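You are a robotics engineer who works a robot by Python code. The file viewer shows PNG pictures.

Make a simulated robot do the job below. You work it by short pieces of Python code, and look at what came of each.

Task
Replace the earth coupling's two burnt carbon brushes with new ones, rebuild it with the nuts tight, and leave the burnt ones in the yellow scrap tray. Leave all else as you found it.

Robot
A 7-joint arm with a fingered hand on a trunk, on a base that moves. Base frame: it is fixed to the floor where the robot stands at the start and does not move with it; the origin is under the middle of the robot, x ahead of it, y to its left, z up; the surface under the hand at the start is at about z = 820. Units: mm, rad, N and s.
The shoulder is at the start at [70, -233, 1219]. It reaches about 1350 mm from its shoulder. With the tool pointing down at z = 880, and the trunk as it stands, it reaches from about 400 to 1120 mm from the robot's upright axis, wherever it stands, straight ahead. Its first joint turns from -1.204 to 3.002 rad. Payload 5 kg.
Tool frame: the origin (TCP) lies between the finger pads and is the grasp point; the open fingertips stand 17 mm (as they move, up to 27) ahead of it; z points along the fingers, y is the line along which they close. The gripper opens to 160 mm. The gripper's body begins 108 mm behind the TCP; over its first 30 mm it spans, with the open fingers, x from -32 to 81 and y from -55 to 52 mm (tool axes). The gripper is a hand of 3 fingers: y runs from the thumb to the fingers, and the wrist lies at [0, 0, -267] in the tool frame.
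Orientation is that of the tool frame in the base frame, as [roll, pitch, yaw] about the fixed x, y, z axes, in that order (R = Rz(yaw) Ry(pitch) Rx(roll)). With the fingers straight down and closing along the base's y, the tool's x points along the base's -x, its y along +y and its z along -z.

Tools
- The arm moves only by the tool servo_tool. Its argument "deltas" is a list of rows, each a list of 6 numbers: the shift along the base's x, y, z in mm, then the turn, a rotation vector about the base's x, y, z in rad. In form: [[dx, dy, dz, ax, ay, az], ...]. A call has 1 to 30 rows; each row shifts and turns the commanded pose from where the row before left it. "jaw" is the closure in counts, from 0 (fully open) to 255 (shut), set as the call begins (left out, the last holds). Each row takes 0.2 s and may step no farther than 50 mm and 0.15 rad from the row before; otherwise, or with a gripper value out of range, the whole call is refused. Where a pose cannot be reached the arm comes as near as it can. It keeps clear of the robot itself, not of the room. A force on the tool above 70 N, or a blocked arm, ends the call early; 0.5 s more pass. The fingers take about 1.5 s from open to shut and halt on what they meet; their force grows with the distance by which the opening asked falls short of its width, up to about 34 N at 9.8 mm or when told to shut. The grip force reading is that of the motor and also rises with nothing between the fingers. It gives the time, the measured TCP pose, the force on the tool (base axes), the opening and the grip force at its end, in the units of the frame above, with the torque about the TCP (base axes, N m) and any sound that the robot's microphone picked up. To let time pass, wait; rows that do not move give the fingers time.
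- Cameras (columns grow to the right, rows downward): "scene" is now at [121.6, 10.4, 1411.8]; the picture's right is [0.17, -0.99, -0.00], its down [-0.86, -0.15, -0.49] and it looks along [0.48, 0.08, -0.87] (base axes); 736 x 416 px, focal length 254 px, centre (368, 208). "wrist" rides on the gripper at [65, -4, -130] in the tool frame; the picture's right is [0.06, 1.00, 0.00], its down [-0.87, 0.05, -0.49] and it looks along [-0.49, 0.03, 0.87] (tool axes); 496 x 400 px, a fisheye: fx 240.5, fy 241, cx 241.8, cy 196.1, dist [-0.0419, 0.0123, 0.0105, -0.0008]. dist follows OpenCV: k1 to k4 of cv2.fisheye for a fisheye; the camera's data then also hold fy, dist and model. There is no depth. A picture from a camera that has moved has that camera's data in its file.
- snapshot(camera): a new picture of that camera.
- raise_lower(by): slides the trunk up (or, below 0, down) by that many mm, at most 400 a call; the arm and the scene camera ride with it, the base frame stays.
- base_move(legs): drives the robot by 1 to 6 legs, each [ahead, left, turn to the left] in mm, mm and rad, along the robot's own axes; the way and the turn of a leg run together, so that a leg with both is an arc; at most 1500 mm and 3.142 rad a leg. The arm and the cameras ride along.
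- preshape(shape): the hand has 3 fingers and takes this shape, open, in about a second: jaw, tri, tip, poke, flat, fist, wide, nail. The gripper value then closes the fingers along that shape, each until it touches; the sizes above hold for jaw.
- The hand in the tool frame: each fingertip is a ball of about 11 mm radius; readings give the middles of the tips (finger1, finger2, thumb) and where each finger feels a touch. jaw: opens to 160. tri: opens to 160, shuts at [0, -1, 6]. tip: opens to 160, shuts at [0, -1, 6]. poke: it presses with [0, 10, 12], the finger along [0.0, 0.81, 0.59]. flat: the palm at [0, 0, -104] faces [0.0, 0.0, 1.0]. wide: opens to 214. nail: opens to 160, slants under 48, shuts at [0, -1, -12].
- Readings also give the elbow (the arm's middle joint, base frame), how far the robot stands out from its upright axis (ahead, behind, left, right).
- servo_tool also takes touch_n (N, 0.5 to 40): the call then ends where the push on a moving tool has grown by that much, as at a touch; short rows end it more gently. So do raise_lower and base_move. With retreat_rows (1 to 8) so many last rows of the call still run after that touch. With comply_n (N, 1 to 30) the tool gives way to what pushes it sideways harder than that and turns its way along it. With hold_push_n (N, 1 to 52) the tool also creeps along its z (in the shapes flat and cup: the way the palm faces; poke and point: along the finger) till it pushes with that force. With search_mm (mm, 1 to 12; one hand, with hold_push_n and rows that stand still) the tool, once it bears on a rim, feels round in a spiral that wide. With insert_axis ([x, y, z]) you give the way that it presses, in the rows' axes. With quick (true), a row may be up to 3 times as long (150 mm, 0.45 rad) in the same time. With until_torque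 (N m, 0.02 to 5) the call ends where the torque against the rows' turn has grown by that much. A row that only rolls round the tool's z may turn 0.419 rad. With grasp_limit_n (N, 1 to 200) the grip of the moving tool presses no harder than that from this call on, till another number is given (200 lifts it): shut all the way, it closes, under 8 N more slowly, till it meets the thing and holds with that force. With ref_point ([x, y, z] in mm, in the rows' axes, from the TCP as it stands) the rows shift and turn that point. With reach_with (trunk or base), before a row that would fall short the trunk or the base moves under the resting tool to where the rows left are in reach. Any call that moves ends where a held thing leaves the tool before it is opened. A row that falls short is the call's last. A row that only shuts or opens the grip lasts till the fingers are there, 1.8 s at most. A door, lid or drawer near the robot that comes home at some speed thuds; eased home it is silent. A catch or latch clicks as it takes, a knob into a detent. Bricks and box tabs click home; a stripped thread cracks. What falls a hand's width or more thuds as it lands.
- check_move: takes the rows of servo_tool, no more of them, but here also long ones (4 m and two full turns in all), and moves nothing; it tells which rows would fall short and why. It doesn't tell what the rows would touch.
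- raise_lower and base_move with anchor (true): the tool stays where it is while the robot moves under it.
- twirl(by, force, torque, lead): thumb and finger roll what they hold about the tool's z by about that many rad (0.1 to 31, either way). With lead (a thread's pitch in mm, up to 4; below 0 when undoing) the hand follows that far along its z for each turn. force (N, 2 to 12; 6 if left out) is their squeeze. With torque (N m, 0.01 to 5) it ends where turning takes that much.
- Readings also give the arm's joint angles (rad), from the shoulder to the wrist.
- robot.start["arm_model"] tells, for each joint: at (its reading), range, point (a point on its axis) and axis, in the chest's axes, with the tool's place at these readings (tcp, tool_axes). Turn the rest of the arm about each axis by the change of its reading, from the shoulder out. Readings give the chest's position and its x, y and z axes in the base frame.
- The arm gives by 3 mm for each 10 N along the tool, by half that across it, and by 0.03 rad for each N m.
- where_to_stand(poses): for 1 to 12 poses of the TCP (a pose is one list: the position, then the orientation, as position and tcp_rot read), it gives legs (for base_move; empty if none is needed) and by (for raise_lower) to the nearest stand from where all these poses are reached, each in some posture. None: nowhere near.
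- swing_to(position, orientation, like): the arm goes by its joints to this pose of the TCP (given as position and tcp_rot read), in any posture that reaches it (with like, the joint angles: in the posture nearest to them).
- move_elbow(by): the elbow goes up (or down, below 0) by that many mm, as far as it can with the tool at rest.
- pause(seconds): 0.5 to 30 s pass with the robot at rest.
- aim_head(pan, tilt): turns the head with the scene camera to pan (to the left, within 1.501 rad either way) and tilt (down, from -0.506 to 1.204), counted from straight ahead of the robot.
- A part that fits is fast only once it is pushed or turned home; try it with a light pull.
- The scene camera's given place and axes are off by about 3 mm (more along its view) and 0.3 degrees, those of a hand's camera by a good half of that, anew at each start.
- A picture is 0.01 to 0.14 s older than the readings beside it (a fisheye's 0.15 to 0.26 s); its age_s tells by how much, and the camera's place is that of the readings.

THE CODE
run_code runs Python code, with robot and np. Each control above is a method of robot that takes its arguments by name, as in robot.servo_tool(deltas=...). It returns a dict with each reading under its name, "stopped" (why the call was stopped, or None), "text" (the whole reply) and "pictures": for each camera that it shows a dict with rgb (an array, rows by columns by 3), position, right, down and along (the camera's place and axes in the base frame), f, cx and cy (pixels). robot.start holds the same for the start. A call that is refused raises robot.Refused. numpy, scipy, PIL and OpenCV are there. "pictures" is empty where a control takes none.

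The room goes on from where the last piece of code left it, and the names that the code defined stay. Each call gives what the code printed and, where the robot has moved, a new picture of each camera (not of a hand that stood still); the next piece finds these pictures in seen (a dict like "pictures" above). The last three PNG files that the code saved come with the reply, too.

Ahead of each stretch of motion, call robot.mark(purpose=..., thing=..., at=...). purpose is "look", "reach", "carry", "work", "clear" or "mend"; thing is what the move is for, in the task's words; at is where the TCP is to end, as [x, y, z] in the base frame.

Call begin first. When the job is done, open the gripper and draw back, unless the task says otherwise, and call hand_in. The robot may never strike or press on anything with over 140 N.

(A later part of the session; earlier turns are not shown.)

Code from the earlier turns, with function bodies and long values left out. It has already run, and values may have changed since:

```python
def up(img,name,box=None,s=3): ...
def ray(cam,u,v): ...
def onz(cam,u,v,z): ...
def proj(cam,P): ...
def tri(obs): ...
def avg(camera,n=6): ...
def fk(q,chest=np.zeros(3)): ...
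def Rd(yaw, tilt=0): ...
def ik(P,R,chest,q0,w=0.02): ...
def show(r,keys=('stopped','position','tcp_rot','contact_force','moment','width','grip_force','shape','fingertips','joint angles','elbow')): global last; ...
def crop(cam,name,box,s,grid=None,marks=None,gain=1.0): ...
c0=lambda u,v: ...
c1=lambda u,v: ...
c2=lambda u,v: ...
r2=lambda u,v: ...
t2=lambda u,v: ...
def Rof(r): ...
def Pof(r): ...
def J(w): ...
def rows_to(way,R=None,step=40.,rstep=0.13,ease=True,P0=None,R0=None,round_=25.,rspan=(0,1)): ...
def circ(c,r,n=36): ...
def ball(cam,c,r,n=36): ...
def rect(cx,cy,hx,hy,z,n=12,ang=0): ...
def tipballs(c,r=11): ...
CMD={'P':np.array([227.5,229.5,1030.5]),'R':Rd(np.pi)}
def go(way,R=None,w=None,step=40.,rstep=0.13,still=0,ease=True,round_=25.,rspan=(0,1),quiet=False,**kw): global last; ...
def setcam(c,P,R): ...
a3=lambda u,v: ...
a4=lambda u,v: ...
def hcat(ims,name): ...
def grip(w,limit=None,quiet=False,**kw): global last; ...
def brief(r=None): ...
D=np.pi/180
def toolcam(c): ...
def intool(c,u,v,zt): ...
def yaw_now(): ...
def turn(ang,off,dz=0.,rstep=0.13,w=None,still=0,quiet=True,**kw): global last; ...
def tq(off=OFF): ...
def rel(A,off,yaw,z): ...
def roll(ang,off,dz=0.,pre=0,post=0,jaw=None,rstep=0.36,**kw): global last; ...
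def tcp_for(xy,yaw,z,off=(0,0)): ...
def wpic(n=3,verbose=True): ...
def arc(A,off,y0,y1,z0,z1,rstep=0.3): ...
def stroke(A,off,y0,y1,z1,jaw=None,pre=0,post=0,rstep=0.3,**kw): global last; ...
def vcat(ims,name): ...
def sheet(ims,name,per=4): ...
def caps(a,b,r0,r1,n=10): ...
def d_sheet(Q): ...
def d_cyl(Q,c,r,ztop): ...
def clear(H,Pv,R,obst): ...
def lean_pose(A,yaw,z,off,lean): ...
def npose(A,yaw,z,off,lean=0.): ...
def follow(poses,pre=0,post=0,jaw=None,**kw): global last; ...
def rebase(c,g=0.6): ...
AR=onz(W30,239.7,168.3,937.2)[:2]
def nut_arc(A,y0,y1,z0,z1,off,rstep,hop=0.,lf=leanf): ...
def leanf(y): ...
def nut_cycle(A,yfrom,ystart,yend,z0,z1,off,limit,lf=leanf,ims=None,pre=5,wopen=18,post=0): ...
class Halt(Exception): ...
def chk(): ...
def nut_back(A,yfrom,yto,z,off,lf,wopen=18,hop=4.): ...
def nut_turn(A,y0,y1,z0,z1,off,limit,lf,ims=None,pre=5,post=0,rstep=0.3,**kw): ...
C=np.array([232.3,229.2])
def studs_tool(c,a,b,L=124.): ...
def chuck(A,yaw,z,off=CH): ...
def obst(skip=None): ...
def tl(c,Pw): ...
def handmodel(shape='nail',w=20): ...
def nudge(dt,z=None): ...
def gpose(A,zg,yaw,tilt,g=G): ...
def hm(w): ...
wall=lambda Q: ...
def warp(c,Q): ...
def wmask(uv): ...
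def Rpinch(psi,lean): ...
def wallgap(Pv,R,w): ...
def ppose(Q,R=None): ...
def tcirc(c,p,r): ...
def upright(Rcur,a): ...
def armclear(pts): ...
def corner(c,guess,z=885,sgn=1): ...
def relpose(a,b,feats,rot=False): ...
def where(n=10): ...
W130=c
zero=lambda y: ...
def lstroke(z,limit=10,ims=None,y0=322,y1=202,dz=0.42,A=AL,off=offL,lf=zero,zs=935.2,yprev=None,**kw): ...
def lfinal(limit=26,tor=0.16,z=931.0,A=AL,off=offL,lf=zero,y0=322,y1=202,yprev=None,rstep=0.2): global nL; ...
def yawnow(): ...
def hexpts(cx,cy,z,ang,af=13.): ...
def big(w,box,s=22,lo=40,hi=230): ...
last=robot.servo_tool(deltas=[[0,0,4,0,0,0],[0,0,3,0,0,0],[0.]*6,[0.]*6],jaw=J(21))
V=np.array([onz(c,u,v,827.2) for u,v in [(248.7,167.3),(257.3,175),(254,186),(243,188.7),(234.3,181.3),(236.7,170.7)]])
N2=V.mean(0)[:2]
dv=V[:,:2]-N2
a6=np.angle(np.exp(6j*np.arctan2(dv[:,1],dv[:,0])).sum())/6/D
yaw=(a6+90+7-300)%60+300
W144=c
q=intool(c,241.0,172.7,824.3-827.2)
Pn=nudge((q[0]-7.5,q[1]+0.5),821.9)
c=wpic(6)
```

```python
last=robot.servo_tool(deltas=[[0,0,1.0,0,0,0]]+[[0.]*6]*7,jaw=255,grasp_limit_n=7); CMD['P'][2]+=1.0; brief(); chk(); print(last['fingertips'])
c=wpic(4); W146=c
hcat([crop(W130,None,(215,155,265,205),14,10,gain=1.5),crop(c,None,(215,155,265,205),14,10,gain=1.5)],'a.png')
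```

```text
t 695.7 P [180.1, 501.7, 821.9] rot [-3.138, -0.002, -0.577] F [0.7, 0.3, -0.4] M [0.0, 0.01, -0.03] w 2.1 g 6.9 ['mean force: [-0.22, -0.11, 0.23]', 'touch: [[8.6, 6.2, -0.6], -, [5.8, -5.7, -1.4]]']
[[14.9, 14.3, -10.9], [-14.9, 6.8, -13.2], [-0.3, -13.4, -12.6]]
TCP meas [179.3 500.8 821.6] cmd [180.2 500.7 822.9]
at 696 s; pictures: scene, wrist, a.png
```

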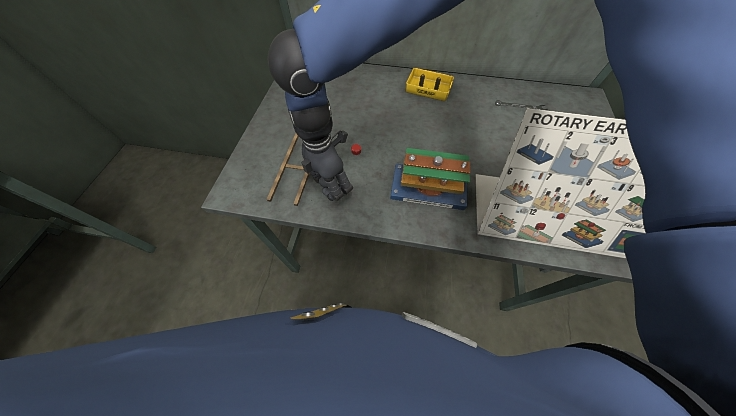

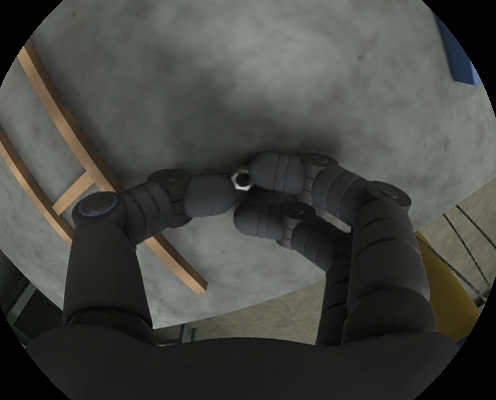

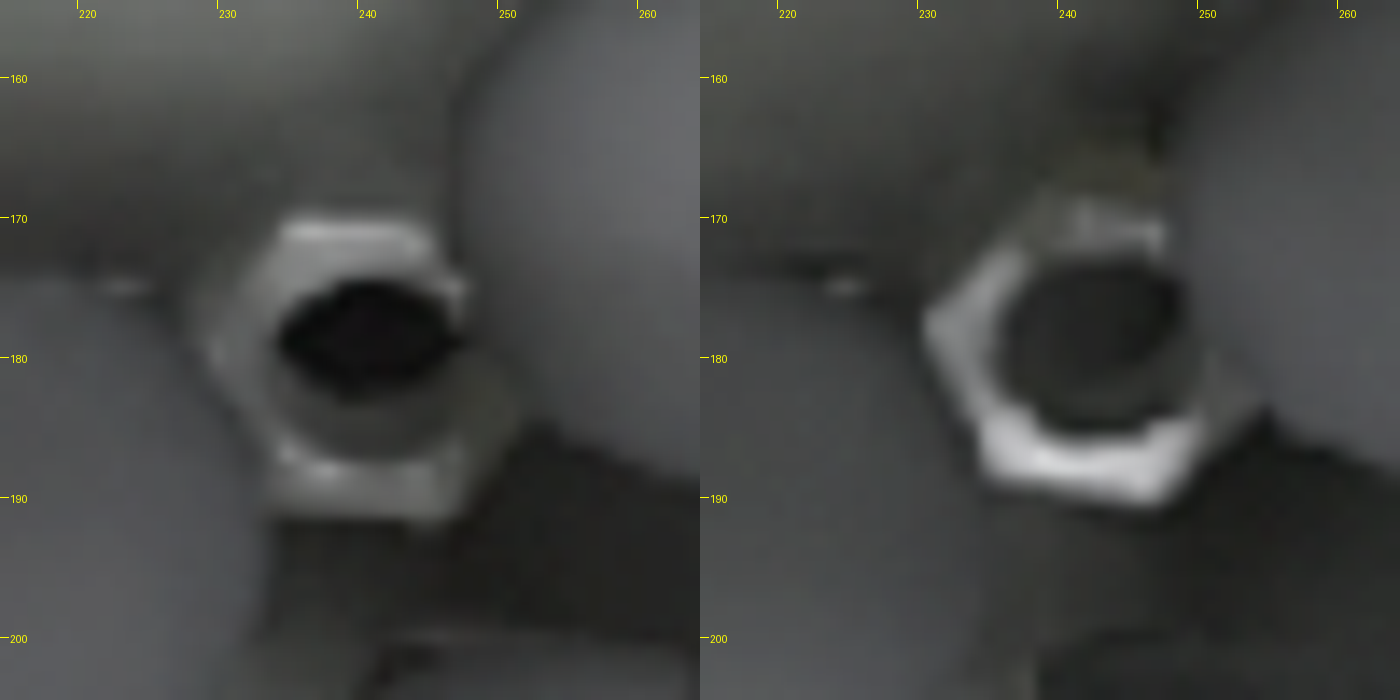

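```python
Pg,Rg=npose(AR,317*D,936,(6.8,0.),leanf(317*D))
robot.mark(purpose='carry',thing='right nut',at=[float(x) for x in Pg])
last=robot.servo_tool(deltas=[[0,0,2,0,0,0],[0,0,6,0,0,0],[0,0,8,0,0,0],[0,0,8,0,0,0]]); CMD['P'][2]+=24; brief(); chk()
c=wpic(6); W147=c
hcat([crop(W146,None,(215,155,265,205),14,10,gain=1.5),crop(c,None,(215,155,265,205),14,10,gain=1.5)],'a.png')
H=handmodel('nail',2); ob={'sheet':d_sheet,'shaft':lambda Q:d_cyl(Q,C,10,946.5)}
for z in (975,966,955,945,936):
    Pv,R=lean_pose(AR,317*D,z,(6.5,-0.8),leanf(317*D)); print(z,clear(H,Pv,R,ob))
```

```text
t 696.9 P [179.7, 500.7, 846.8] rot [-3.136, -0.002, -0.577] F [-0.9, 0.9, 0.1] M [-0.01, 0.0, 0.04] w 1.7 g 7.5 ['touch: [[9.3, 7.4, -1.5], -, [6.3, -6.0, -1.7]]']
TCP meas [179.6 500.3 846.8] cmd [180.2 500.7 846.9]
975 {'sheet': (22.7, 'f1'), 'shaft': (39.4, 'thumb')}
966 {'sheet': (20.6, 'f1'), 'shaft': (31.7, 'thumb')}
955 {'sheet': (18.1, 'f1'), 'shaft': (23.2, 'thumb')}
945 {'sheet': (15.8, 'f1'), 'shaft': (16.8, 'thumb')}
936 {'sheet': (13.7, 'f1'), 'shaft': (13.1, 'thumb')}
at 697 s; pictures: scene, wrist, a.png
```

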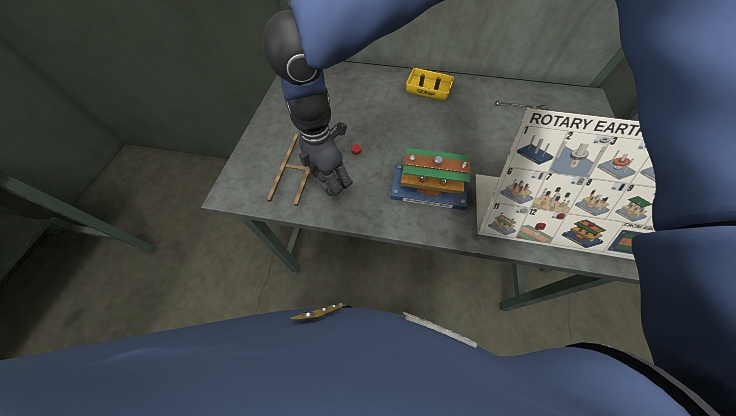

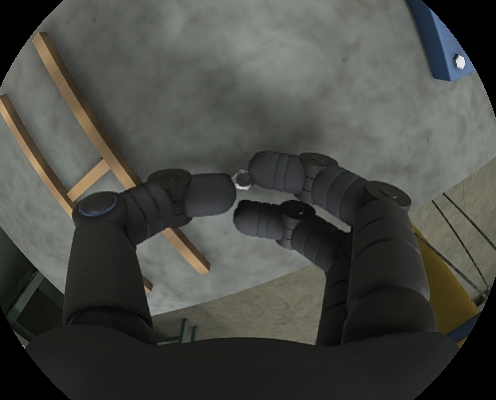

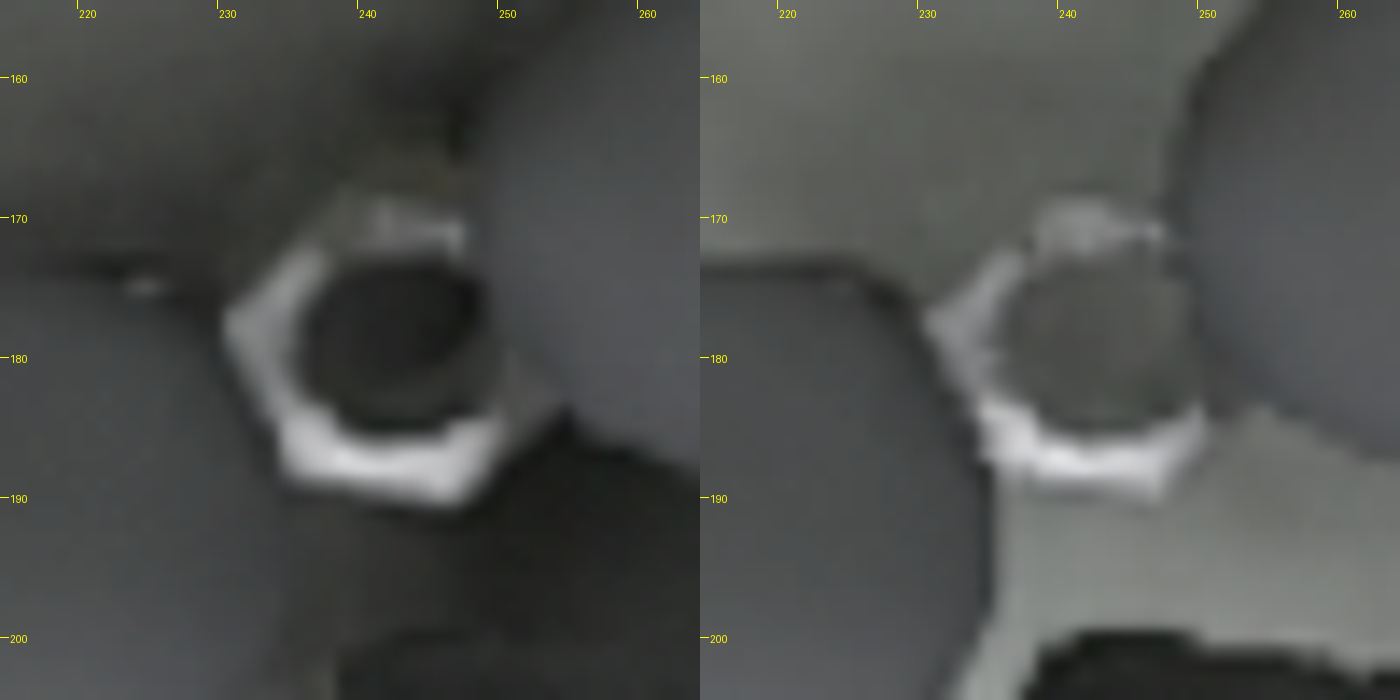

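```python
for w_ in (2,18):
  H=handmodel('nail',w_)
  for yaw in (325,317,305,295,285,270,255,245,233,225,218):
    s=''
    for ln in (0,2.75,5.5):
        Pv,R=lean_pose(AR,yaw*D,936 if w_==2 else 931,(7,-0.3),ln*D); o=clear(H,Pv,R,ob); s+=' | %s %s'%(o['sheet'],o['shaft'])
    print(w_,yaw,round(leanf(yaw*D)/D,1),s)
```

```text
2 325 5.5  | (3.9, 'f1') (9.2, 'thumb') | (5.7, 'f1') (8.5, 'thumb') | (7.5, 'f1') (7.9, 'thumb')
2 317 5.5  | (9.8, 'f1') (13.8, 'thumb') | (12.1, 'f1') (13.2, 'thumb') | (14.3, 'f1') (12.6, 'thumb')
2 305 5.5  | (8.9, 'cam') (21.5, 'thumb') | (10.3, 'cam') (20.9, 'thumb') | (15.6, 'cam') (20.3, 'thumb')
2 295 5.5  | (0.0, 'cam') (26.9, 'thumb') | (4.1, 'cam') (26.3, 'thumb') | (11.7, 'cam') (25.8, 'thumb')
2 285 5.5  | (0.0, 'cam') (25.7, 'f2') | (4.9, 'cam') (25.5, 'f2') | (12.0, 'cam') (25.3, 'f2')
2 270 5.5  | (4.2, 'cam') (20.6, 'f2') | (9.3, 'cam') (20.3, 'f2') | (14.9, 'cam') (20.1, 'f2')
2 255 3.5  | (16.2, 'cam') (16.8, 'f2') | (18.9, 'cam') (16.3, 'f2') | (22.7, 'cam') (15.9, 'f2')
2 245 1.4  | (26.2, 'cam') (13.7, 'f2') | (27.5, 'cam') (12.8, 'f2') | (29.6, 'cam') (12.0, 'f2')
2 233 0.0  | (22.7, 'palm') (9.1, 'f2') | (27.8, 'palm') (7.9, 'f2') | (32.9, 'palm') (6.8, 'f2')
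2 225 0.0  | (19.6, 'palm') (6.3, 'f2') | (23.9, 'palm') (5.1, 'f2') | (28.4, 'palm') (3.8, 'f2')
2 218 0.0  | (17.4, 'palm') (4.8, 'f2') | (21.0, 'palm') (3.5, 'f2') | (24.8, 'palm') (2.3, 'f2')
18 325 5.5  | (-0.0, 'f1') (5.9, 'thumb') | (1.8, 'f1') (5.3, 'thumb') | (3.8, 'f1') (4.8, 'thumb')
18 317 5.5  | (6.7, 'f1') (12.4, 'thumb') | (9.1, 'f1') (11.8, 'thumb') | (11.4, 'f1') (11.2, 'thumb')
18 305 5.5  | (9.8, 'cam') (21.1, 'thumb') | (10.5, 'cam') (20.6, 'thumb') | (14.8, 'cam') (20.1, 'thumb')
18 295 5.5  | (0.0, 'cam') (26.8, 'thumb') | (3.6, 'cam') (26.4, 'thumb') | (10.6, 'cam') (26.0, 'thumb')
18 285 5.5  | (0.0, 'cam') (30.8, 'f2') | (3.5, 'cam') (30.6, 'thumb') | (10.9, 'cam') (30.3, 'thumb')
18 270 5.5  | (2.2, 'cam') (23.4, 'f2') | (7.5, 'cam') (23.2, 'f2') | (13.1, 'cam') (23.0, 'f2')
18 255 3.5  | (13.9, 'cam') (17.0, 'f2') | (16.9, 'cam') (16.8, 'f2') | (21.0, 'cam') (16.5, 'f2')
18 245 1.4  | (23.8, 'cam') (12.7, 'f2') | (25.3, 'cam') (12.2, 'f2') | (27.6, 'cam') (11.8, 'f2')
18 233 0.0  | (22.7, 'palm') (6.1, 'f2') | (28.1, 'palm') (5.3, 'f2') | (33.4, 'palm') (4.4, 'f2')
18 225 0.0  | (19.7, 'palm') (1.6, 'f2') | (24.1, 'palm') (0.4, 'f2') | (28.8, 'palm') (-0.7, 'f2')
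18 218 0.0  | (17.4, 'palm') (-1.7, 'f2') | (21.1, 'palm') (-2.9, 'f2') | (25.1, 'palm') (-4.2, 'f2')
at 697 s; pictures: none, as the robot has not moved
```

```python
def leanR(y): return min(leanf(y),(3+2.5*np.clip((317-y/D)/12,0,1))*D)
offN=(7.4,0.2)
Pt,Rt=npose(AR,317*D,966,offN,leanR(317*D)); print(Pt)
go([[184,490,900],[208,360,976],Pt+[0,40,8],Pt],R=Rt,step=42,round_=45,quiet=True); brief(); chk()
c=wpic(6); W148=c
crop(c,'a.png',(210,140,270,200),14,10,marks=[[*AR,944]],gain=1.1)
```

```text
[229.126 172.673 965.689]
t 699.8 P [229.9, 172.6, 964.0] rot [-3.138, -0.053, -0.75] F [1.2, -0.6, 0.0] M [0.05, 0.02, -0.01] w 0.4 g 7.0 ['touch: [[9.0, 5.5, -2.1], -, [6.1, -7.8, 0.1]]']
TCP meas [230.  172.3 963.5] cmd [229.1 172.7 965.7]
at 700 s; pictures: scene, wrist, a.png
```

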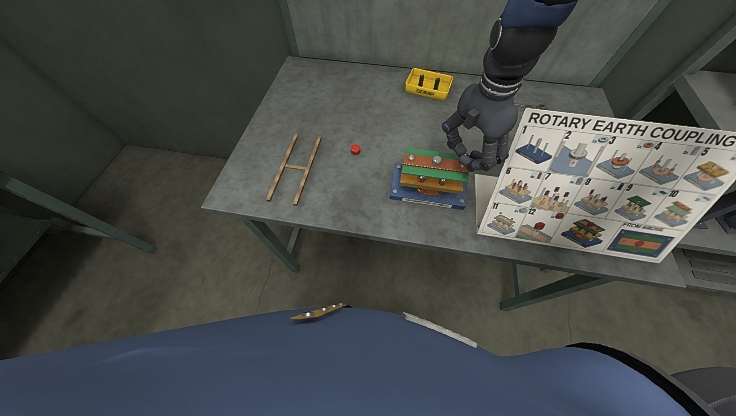

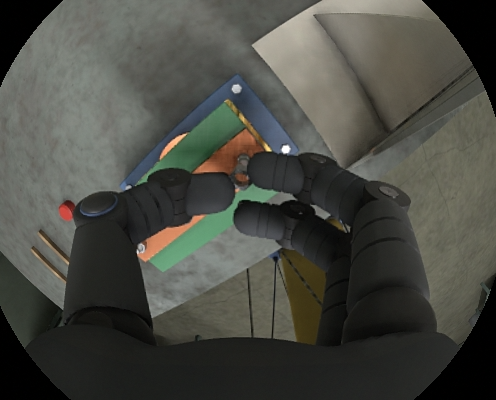

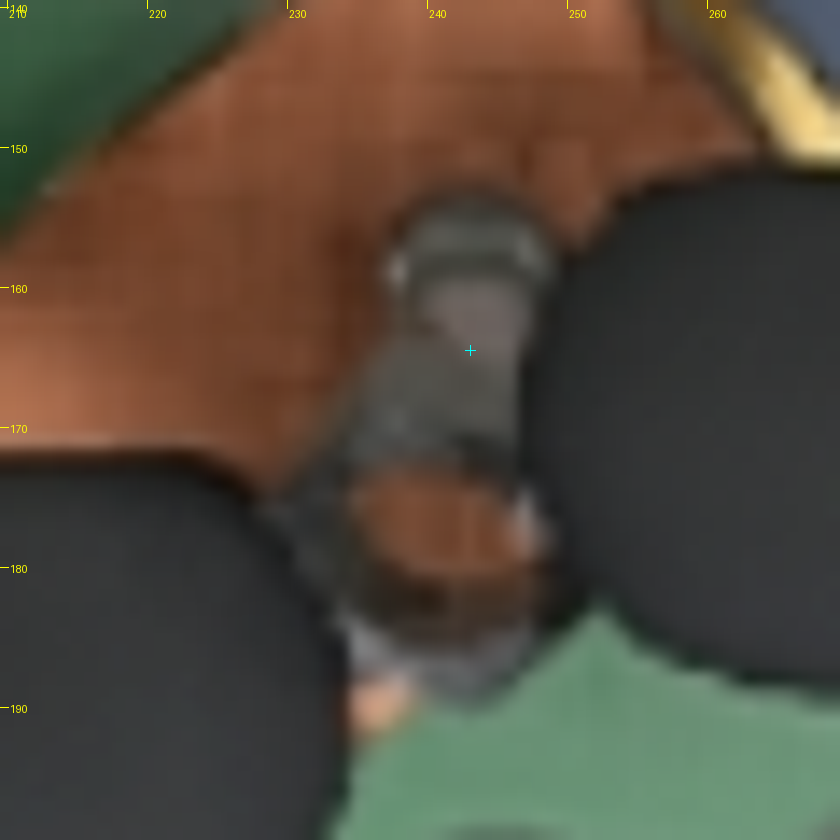

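```python
def onztool(c,u,v,zw): return c['R'].T@(onz(c,u,v,zw)-c['P'])
nb=intool(c,242.4,174.4,0.3); nt=intool(c,240.6,179.2,-6.2); print(nb,nt)
st=onz(c,243.3,163.5,944); print('stud',st,'nut bottom (world)',c['P']+c['R']@nb,'nut top',c['P']+c['R']@nt)
big(c,(225,150,260,195),24,20,130).save('a.png')
```

```text
[6.581 0.021 0.3  ] [ 6.444 -1.013 -6.2  ]
stud [232.855 167.138 944.   ] nut bottom (world) [233.066 167.829 963.424] nut top [233.414 168.896 969.911]
at 700 s; pictures: a.png
```

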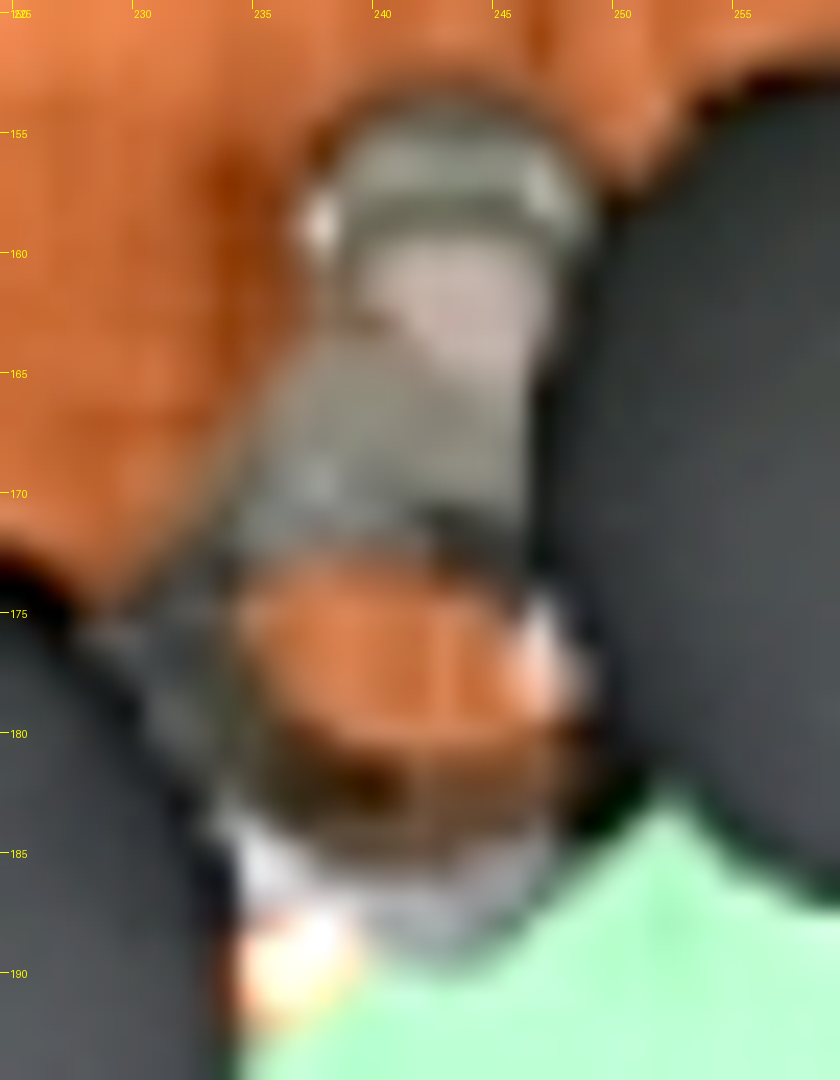

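```python
Pn=CMD['P']+np.array([-0.1,-0.9,-17.6])
go([Pn],step=8,quiet=True); brief(); chk()
c=wpic(6); W149=c
feats=[(236,89,835,7),(286,149,835,6),(141,248,940,7),(228,103,921,7),(162,266,926,7)]
print(relpose(W148,c,feats,rot=True),relpose(W148,c,feats))
big(c,(225,150,260,195),24,20,130).save('a.png')
```

```text
t 701.5 P [228.7, 170.5, 949.0] rot [-3.14, -0.057, -0.75] F [0.4, -0.1, -0.3] M [0.03, -0.03, 0.0] w 1.3 g 6.7 ['touch: [[9.4, 7.3, -0.3], -, [6.0, -6.9, -2.2]]']
TCP meas [228.8 170.2 948.3] cmd [229.  171.8 948.1]
(array([ -0.306,  -0.887, -13.511,  -0.006,  -0.005,  -0.018]), np.float64(1.27365344585683)) (array([-0.371, -2.274, -9.136]), np.float64(1.332691331620694))
at 702 s; pictures: scene, wrist, a.png
```

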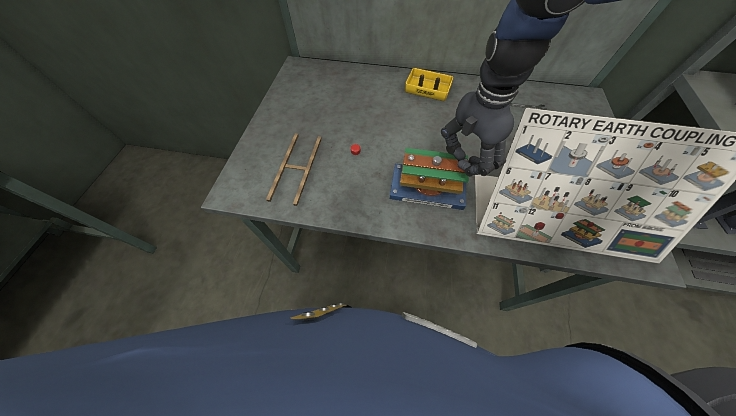

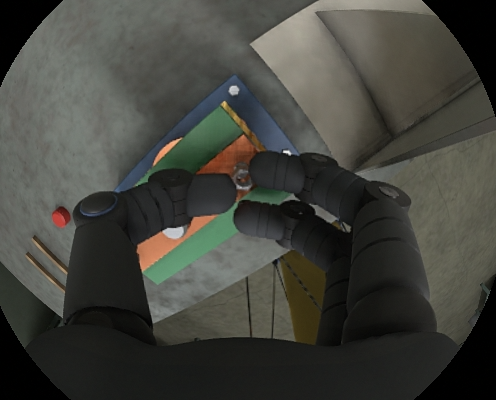

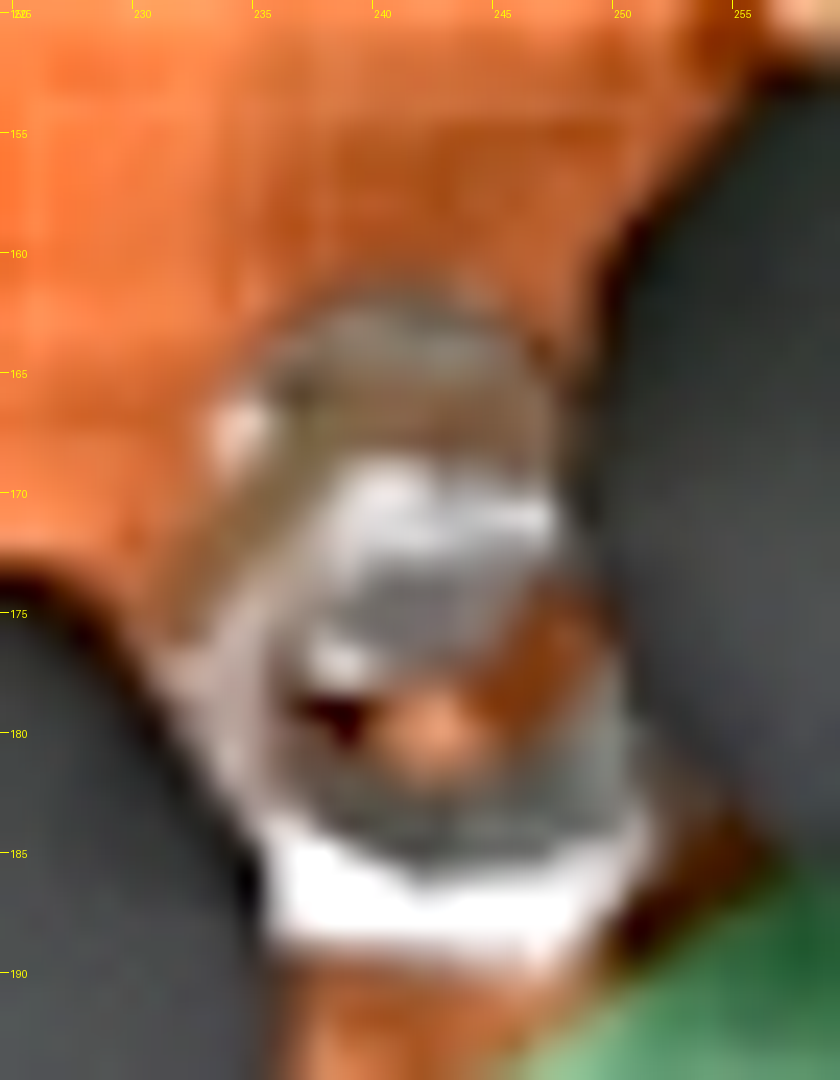

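```python
nb=intool(c,242.4,175.2,0.0); st=onz(c,240.9,173.2,944); nbw=c['P']+c['R']@nb; print(nb,nbw,st,st-nbw)
d=(st-nbw)[:2]
Pn=CMD['P']+np.r_[d*0.9,-2.0]
go([Pn,np.r_[Pn[:2],934.5]],step=1.5,ease=False,round_=0.5,touch_n=3.0,quiet=True); brief(); CMD['P'][:2]=Pn[:2]
c=wpic(6); W150=c
big(c,(225,150,260,195),24,20,150).save('a.png')
```

```text
[6.196 0.045 0.   ] [231.564 165.918 948.592] [231.763 166.908 944.   ] [ 0.199  0.989 -4.592]
t 703.2 P [228.1, 172.1, 942.7] rot [-3.14, -0.057, -0.75] F [0.3, 0.5, -0.7] M [-0.01, 0.02, -0.02] w 0.0 g 7.4 ['stopped in row 6: the held thing left the tool; the commanded pose is now the measured one']
TCP meas [227.8 171.5 942.6] cmd [229.2 172.7 942.7]
at 703 s; pictures: scene, wrist, a.png
```

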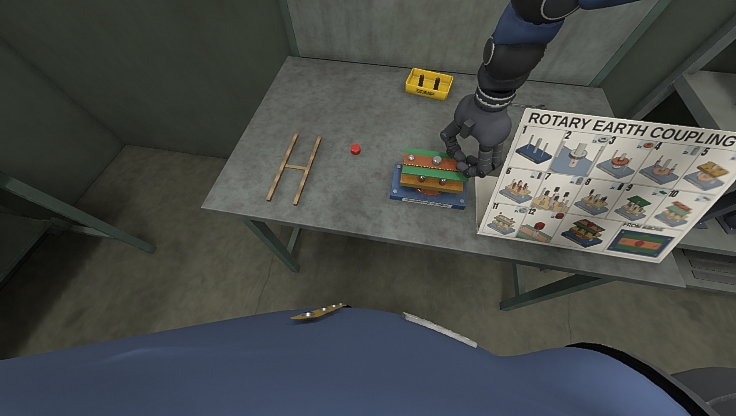

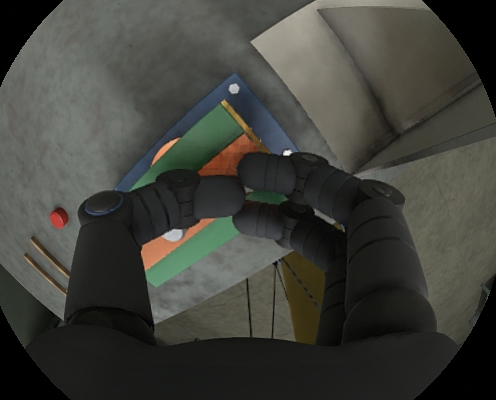

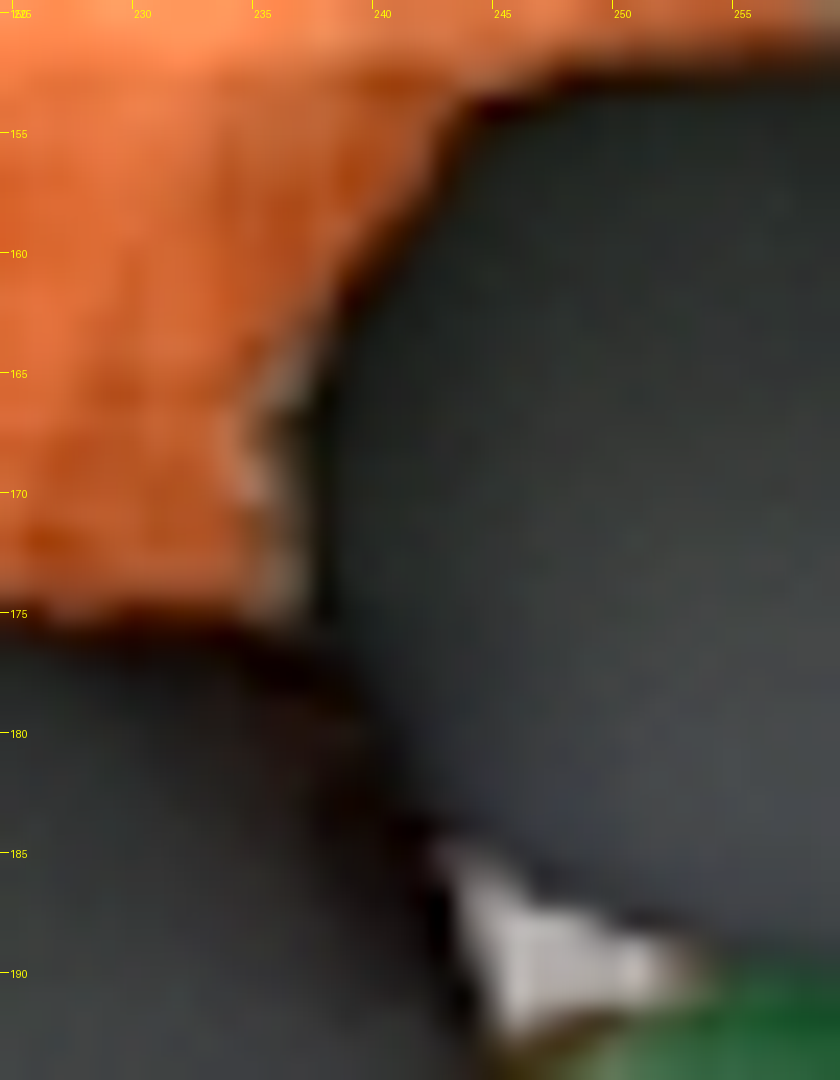

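```python
S13=avg('scene',8)
hcat([crop(c,None,(205,140,285,220),10,10,gain=1.5),crop(S13,None,(430,135,510,215),10,10,gain=1.2)],'a.png'); print(last['fingertips'])
```

```text
[[15.0, 6.7, -13.6], [-14.4, 5.8, -12.7], [-0.7, -9.0, -15.4]]
at 703 s; pictures: a.png
```

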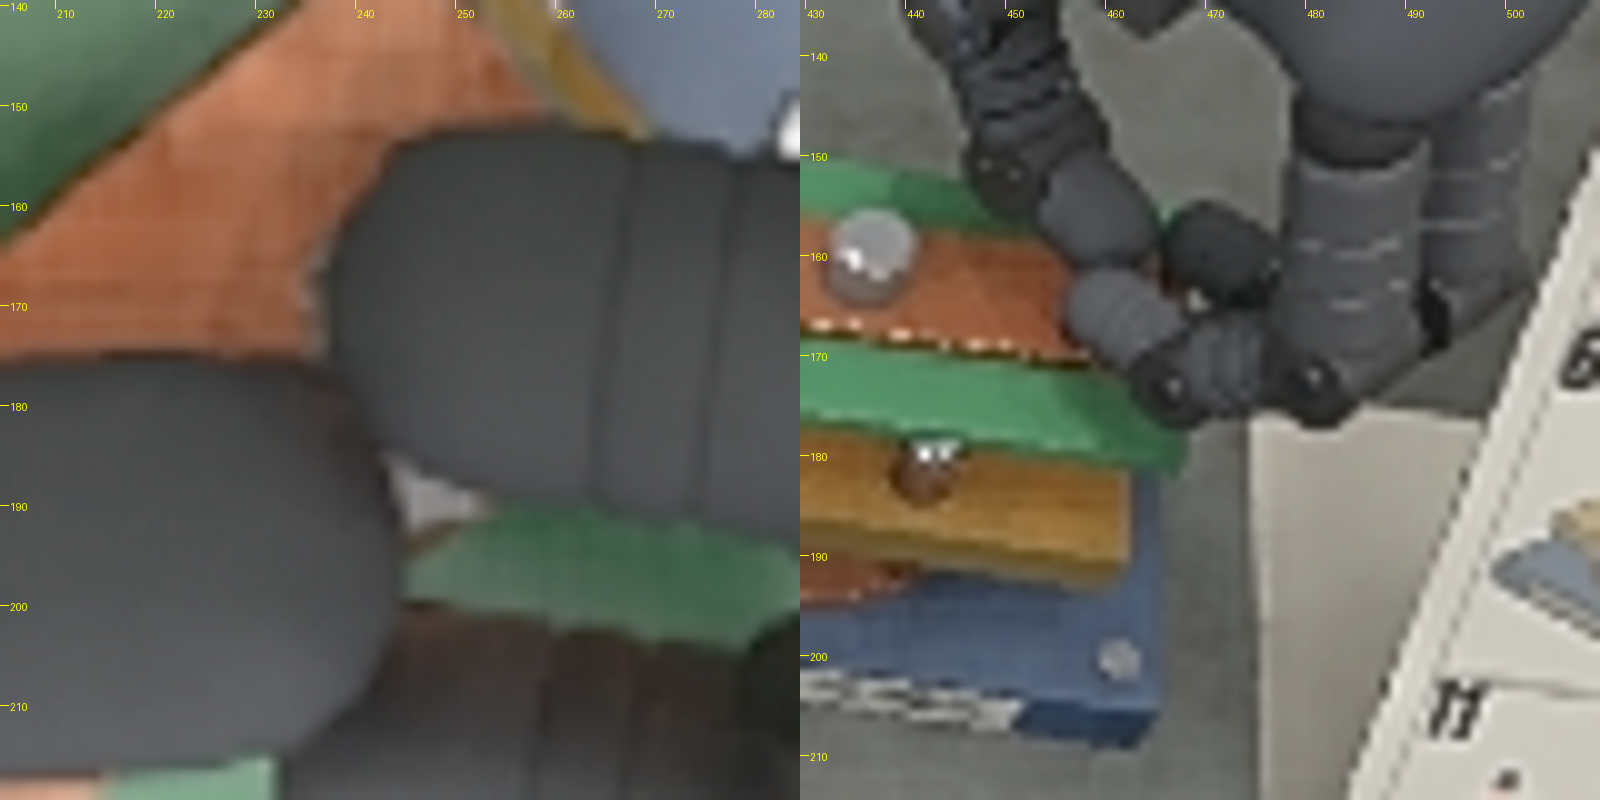

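```python
CMD['P']=Pof(last)
robot.mark(purpose='mend',thing='right nut',at=[228,172,949])
last=robot.servo_tool(deltas=[[0,0,3,0,0,0],[0,0,3,0,0,0],[0.]*6,[0.]*6],jaw=J(21)); CMD['P'][2]+=6; brief(); chk()
c=wpic(6); W151=c
crop(c,'a.png',(205,135,285,215),11,10,marks=[[*AR,944]],gain=1.3)
```

```text
t 704.2 P [228.2, 172.1, 948.3] rot [-3.14, -0.057, -0.75] F [0.0, 0.8, -0.4] M [-0.04, -0.01, -0.02] w 19.5 g 0.0 ['mean force: [-0.08, -0.21, 0.45]']
TCP meas [227.9 171.5 947.9] cmd [228.1 172.1 948.7]
at 704 s; pictures: scene, wrist, a.png
```

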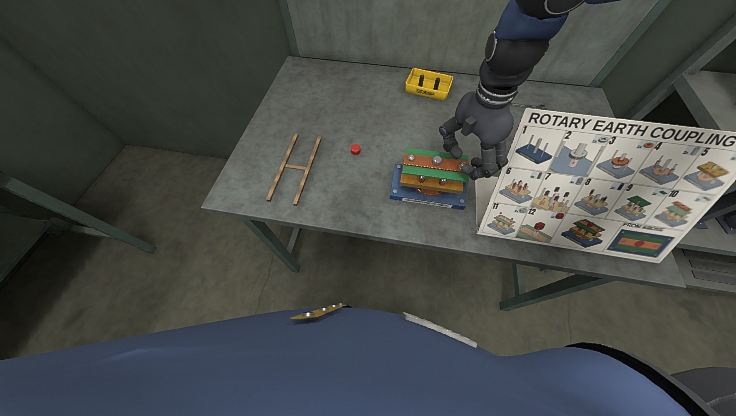

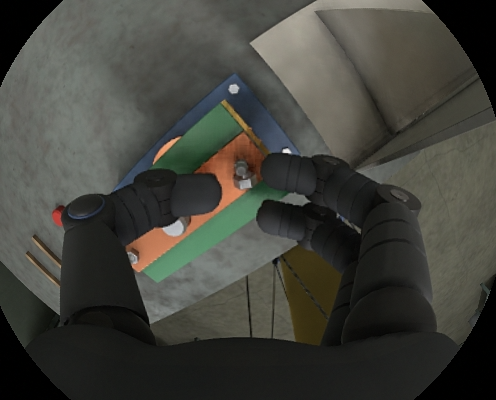

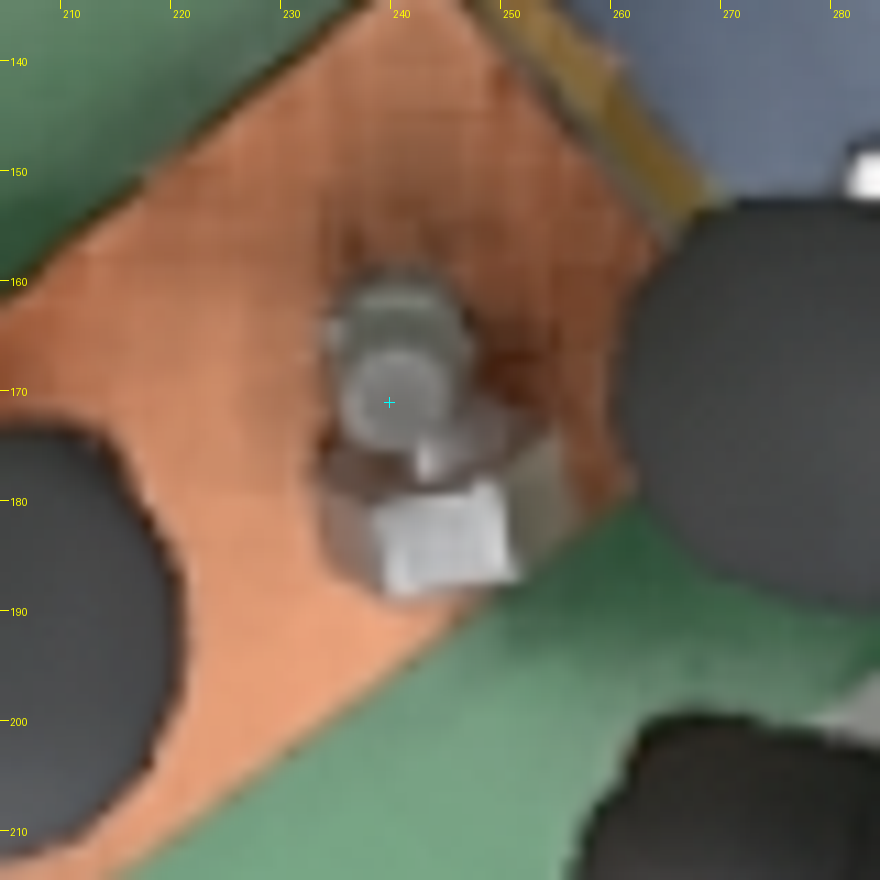

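```python
c=wpic(10); W151=c
big(c,(226,155,262,195),24,30,200).save('a.png')
T=np.array([onz(c,u,v,944) for u,v in [(238.3,180),(249.5,178.2),(251.5,187),(240,189)]]); print(T, T.mean(0))
st=onz(c,240.3,171,944); print('stud',st)
e=(T[1]-T[0]+T[2]-T[3])/2; a=(T[0]-T[3]+T[1]-T[2])/2; print(np.linalg.norm(e),np.linalg.norm(a),np.arctan2(e[1],e[0])/D%360,np.arctan2(a[1],a[0])/D%360)
for uv in [(249,188.5),(225,207),(261,181)]: print('bar edge',onz(c,*uv,931))
ob={'sheet':d_sheet,'shaft':lambda Q:d_cyl(Q,C,10,946.5),'stud':lambda Q:d_cyl(Q,AR,3,944)}
print('pick on the bar, upright')
H=handmodel('nail',18); H0=handmodel('nail',2); H0['f2']=handmodel('nail',-12)['f2']
for xy in [(232,183),(232,187),(232,191),(226,186),(238,186)]:
    print(xy,' '.join('%d:%.0f'%(yw,min(min(v[0] for v in clear(h,*lean_pose(xy,yw*D,929.8,(7.5,-0.4),0),ob).values()) for h in(H,H0))) for yw in list(range(240,321,10))))
```

```text
TCP meas [227.9 171.5 947.9] cmd [228.1 172.1 948.7]
[[228.502 172.213 944.   ]
 [225.051 166.127 944.   ]
 [219.632 168.856 944.   ]
 [223.139 175.283 944.   ]] [224.081 170.62  944.   ]
stud [232.278 167.5   944.   ]
7.158637750476618 6.121175610077355 240.9214218462835 331.72646849664926
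bar edge [214.971 174.096 931.   ]
bar edge [214.556 196.342 931.   ]
bar edge [214.158 164.312 931.   ]
pick on the bar, upright
(232, 183) 240:-3 250:-0 260:2 270:1 280:-2 290:-4 300:-6 310:-9 320:-10
(232, 187) 240:-6 250:-4 260:-2 270:-0 280:1 290:-2 300:-4 310:-6 320:-8
(232, 191) 240:-10 250:-8 260:-6 270:-4 280:-2 290:2 300:-1 310:-3 320:-6
(226, 186) 240:-3 250:-1 260:1 270:3 280:5 290:3 300:0 310:-2 320:-7
(238, 186) 240:-9 250:-5 260:-2 270:-1 280:-4 290:-6 300:-8 310:-10 320:-10
at 704 s; pictures: a.png
```

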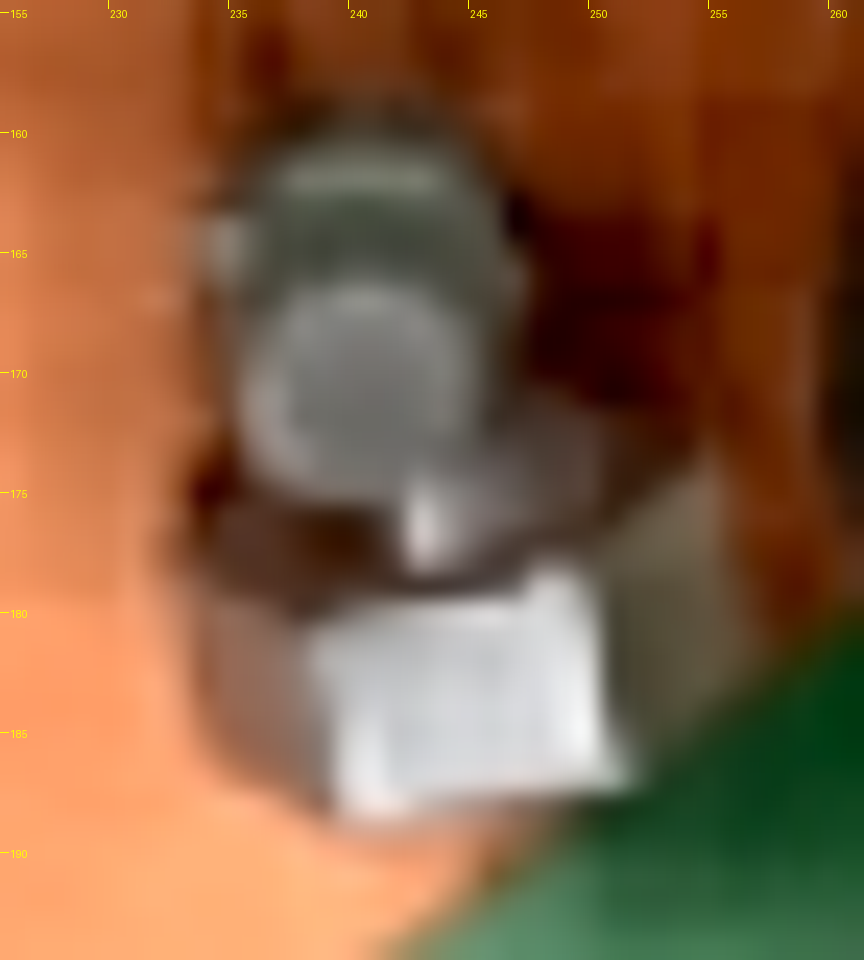

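```python
H=handmodel('nail',14); H0=handmodel('nail',7); H0['f2']=handmodel('nail',-6)['f2']
ob={'sheet':d_sheet,'shaft':lambda Q:d_cyl(Q,C,10,946.5),'stud':lambda Q:d_cyl(Q,AR,3,944)}
def cl(xy,yw,z=929.8,lean=0):
    best=(1e9,'')
    for h in (H,H0):
        for k,v in clear(h,*lean_pose(xy,yw*D,z,(7.5,-0.4),lean),ob).items():
            if v[0]<best[0]: best=(v[0],k[:2]+v[1][:2])
    return best
for yw in (115,130,145,240,255,270,280,290,300,310):
    print('yaw',yw)
    for y in (178,182,186,190,194,198):
        print('  y',y,' '.join('%5.1f%s'%cl((x,y),yw) for x in (222,226,230,234,238,242)))
```

```text
yaw 115
  y 178  -4.4stf2  -1.5stf2  -1.5stth  -5.3stth  -9.0stth -11.7stth
  y 182  -7.0stf2  -3.2stf2  -1.7stth  -5.7stth  -9.7stth -11.7stth
  y 186  -7.6stf2  -3.6stf2  -0.8stth  -4.4stth  -7.6stth  -9.6stth
  y 190  -5.8stf2  -2.5stf2   1.1stth  -2.0stth  -4.3stth  -6.2stth
  y 194  -2.8stf2  -0.2stf2   2.7shf1   1.2stth  -0.7stth  -2.6stth
  y 198  -4.6shf1  -2.7shf1  -0.8shf1   1.1shf1   2.8stth   1.0stth
yaw 130
  y 178  -3.5stf2  -0.6stth  -4.2stth  -7.4stth  -9.4stth  -8.8stth
  y 182  -3.6stf2  -1.5stth  -5.5stth  -9.4stth -11.7stth -11.7stth
  y 186  -2.2stf2  -1.3stth  -5.1stth  -8.8stth -11.6stth -11.8stth
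  y 190  -5.0shf1  -2.7shf1  -3.3stth  -6.1stth  -8.8stth -11.4stth
  y 194  -8.1shf1  -5.7shf1  -3.2shf1  -3.2stth  -5.9stth  -8.5stth
  y 198 -10.9shf1  -8.8shf1  -6.1shf1  -3.3shf1  -2.9stth  -5.5stth
yaw 145
  y 178  -3.6shf1  -3.7stth  -6.6stth  -8.3stth  -7.6stth  -5.2stth
  y 182  -5.8shf1  -5.5stth  -9.2stth -11.7stth -10.8stth  -7.6stth
  y 186  -8.0shf1  -7.0shf1  -9.5stth -11.8stth -11.8stth -10.0stth
  y 190  -9.6shf1  -9.4shf1  -7.6shf1 -10.7stth -11.8stth -11.7stth
  y 194 -10.8shf1 -10.8shf1 -10.1shf1  -8.6stth -11.7stth -11.7stth
  y 198 -11.0shf1 -11.0shf1 -11.0shf1  -9.3shf1  -9.6stth -11.1stth
yaw 240
  y 178  -3.4stth  -0.8stth   1.8shf2  -0.1shf2  -2.2shf2  -3.9shf2
  y 182  -0.0stth   0.4shf2  -1.6shf2  -3.5shf2  -5.6shf2  -7.4shf2
  y 186  -0.8shf2  -3.0shf2  -5.0shf2  -6.8shf2  -9.0shf2 -10.7shf2
  y 190  -4.1shf2  -6.3shf2  -8.5shf2 -10.1shf2 -11.0shf2 -11.0shf2
  y 194  -7.5shf2  -9.7shf2 -11.0shf2 -11.0shf2 -11.0shf2 -11.0shf2
  y 198 -10.5shf2 -11.0shf2 -11.0shf2 -11.0shf2 -11.0shf2 -11.0shf2
yaw 255
  y 178   0.2stth   2.3stth   4.9stth   1.8stf1  -1.7stf1  -4.7stf1
  y 182   4.0stth   4.3shf2   3.0shf2   1.7shf2   0.5shf2  -1.4stf1
  y 186   2.2shf2   0.5shf2  -0.8shf2  -2.0shf2  -3.3shf2  -4.4shf2
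  y 190  -1.1shf2  -3.2shf2  -4.6shf2  -5.9shf2  -7.1shf2  -8.2shf2
  y 194  -4.1shf2  -6.7shf2  -8.4shf2  -9.6shf2 -10.9shf2 -11.0shf2
  y 198  -6.6shf2  -9.8shf2 -10.7shf2 -11.0shf2 -11.0shf2 -11.0shf2
yaw 270
  y 178   3.7stth   5.1stth   3.0stf1  -0.9stf1  -4.7stf1  -8.4stf1
  y 182   7.6stth   7.7shf2   4.2stf1   0.5stf1  -2.8stf1  -5.5stf1
  y 186   6.7shf2   4.3shf2   2.4shf2   1.0shf2   0.1stf1  -1.9stf1
  y 190   3.8shf2   1.1shf2  -1.2shf2  -2.9shf2  -3.7shf2  -4.0shf2
  y 194   1.3shf2  -1.8shf2  -4.5shf2  -6.6shf2  -7.7shf2  -8.0shf2
  y 198  -0.8shf2  -4.3shf2  -7.5shf2 -10.1shf2 -10.7shf2 -10.8shf2
yaw 280
  y 178   5.8stth   5.3stf1   1.3stf1  -2.7stf1  -6.7stf1 -10.5stf1
  y 182   9.7stf1   5.8stf1   2.0stf1  -1.8stf1  -5.4stf1  -8.2stf1
  y 186  10.5shf2   7.1stf1   3.5stf1   0.2stf1  -2.6stf1  -4.6stf1
  y 190   7.5shth   4.8shf2   2.3shf2   0.1shf2  -1.4shf2  -2.1shf2
  y 194   3.6shth   2.1shf2  -0.8shf2  -3.3shf2  -5.2shf2  -6.1shf2
  y 198  -0.3shth  -0.2shf2  -3.5shf2  -6.5shf2  -8.8shf2 -10.1shf2
yaw 290
  y 178   7.4stf1   3.5stf1  -0.5stf1  -4.5stf1  -8.4stf1 -10.5stf1
  y 182   7.5stf1   3.6stf1  -0.4stf1  -4.3stf1  -8.0stf1 -10.5stf1
  y 186   7.5shth   4.6stf1   0.9stf1  -2.5stf1  -5.4stf1  -7.1stf1
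  y 190   3.8shth   5.3shth   3.1stf1   0.3stf1  -1.9stf1  -3.5stf1
  y 194   0.1shth   1.6shth   3.1shth   0.5shf2  -1.7shf2  -3.2shf2
  y 198  -3.6shth  -2.1shth  -0.5shth  -2.4shf2  -5.1shf2  -7.0shf2
yaw 300
  y 178   5.4stf1   1.5stf1  -2.4stf1  -6.1stf1  -9.4stf1 -10.1stf1
  y 182   5.2stf1   1.2stf1  -2.8stf1  -6.8stf1 -10.5stf1 -10.7stf1
  y 186   2.4shth   2.0stf1  -1.8stf1  -5.2stf1  -8.0stf1 -10.0stf1
  y 190  -1.0shth   1.2shth   0.4stf1  -2.4stf1  -4.6stf1  -6.8stf1
  y 194  -4.4shth  -2.2shth  -0.1shth   0.9stf1  -1.3stf1  -3.3stf1
  y 198  -7.7shth  -5.6shth  -3.4shth  -1.3shth  -1.0shf2  -3.2shf2
yaw 310
  y 178   2.4shth  -0.5stf1  -4.2stf1  -7.4stf1  -9.1stf1  -7.7stf1
  y 182  -0.6shth  -1.3stf1  -5.3stf1  -9.3stf1 -10.6stf1 -10.7stf1
  y 186  -3.6shth  -0.9shth  -4.5stf1  -7.9stf1 -10.7stf1 -10.7stf1
  y 190  -6.5shth  -3.8shth  -2.3stf1  -5.1stf1  -7.8stf1 -10.2stf1
  y 194  -9.4shth  -6.8shth  -4.1shth  -2.2stf1  -4.7stf1  -7.2stf1
  y 198 -12.3shth  -9.7shth  -7.0shth  -4.3shth  -1.7stf1  -4.2stf1
at 704 s; pictures: none, as the robot has not moved
```

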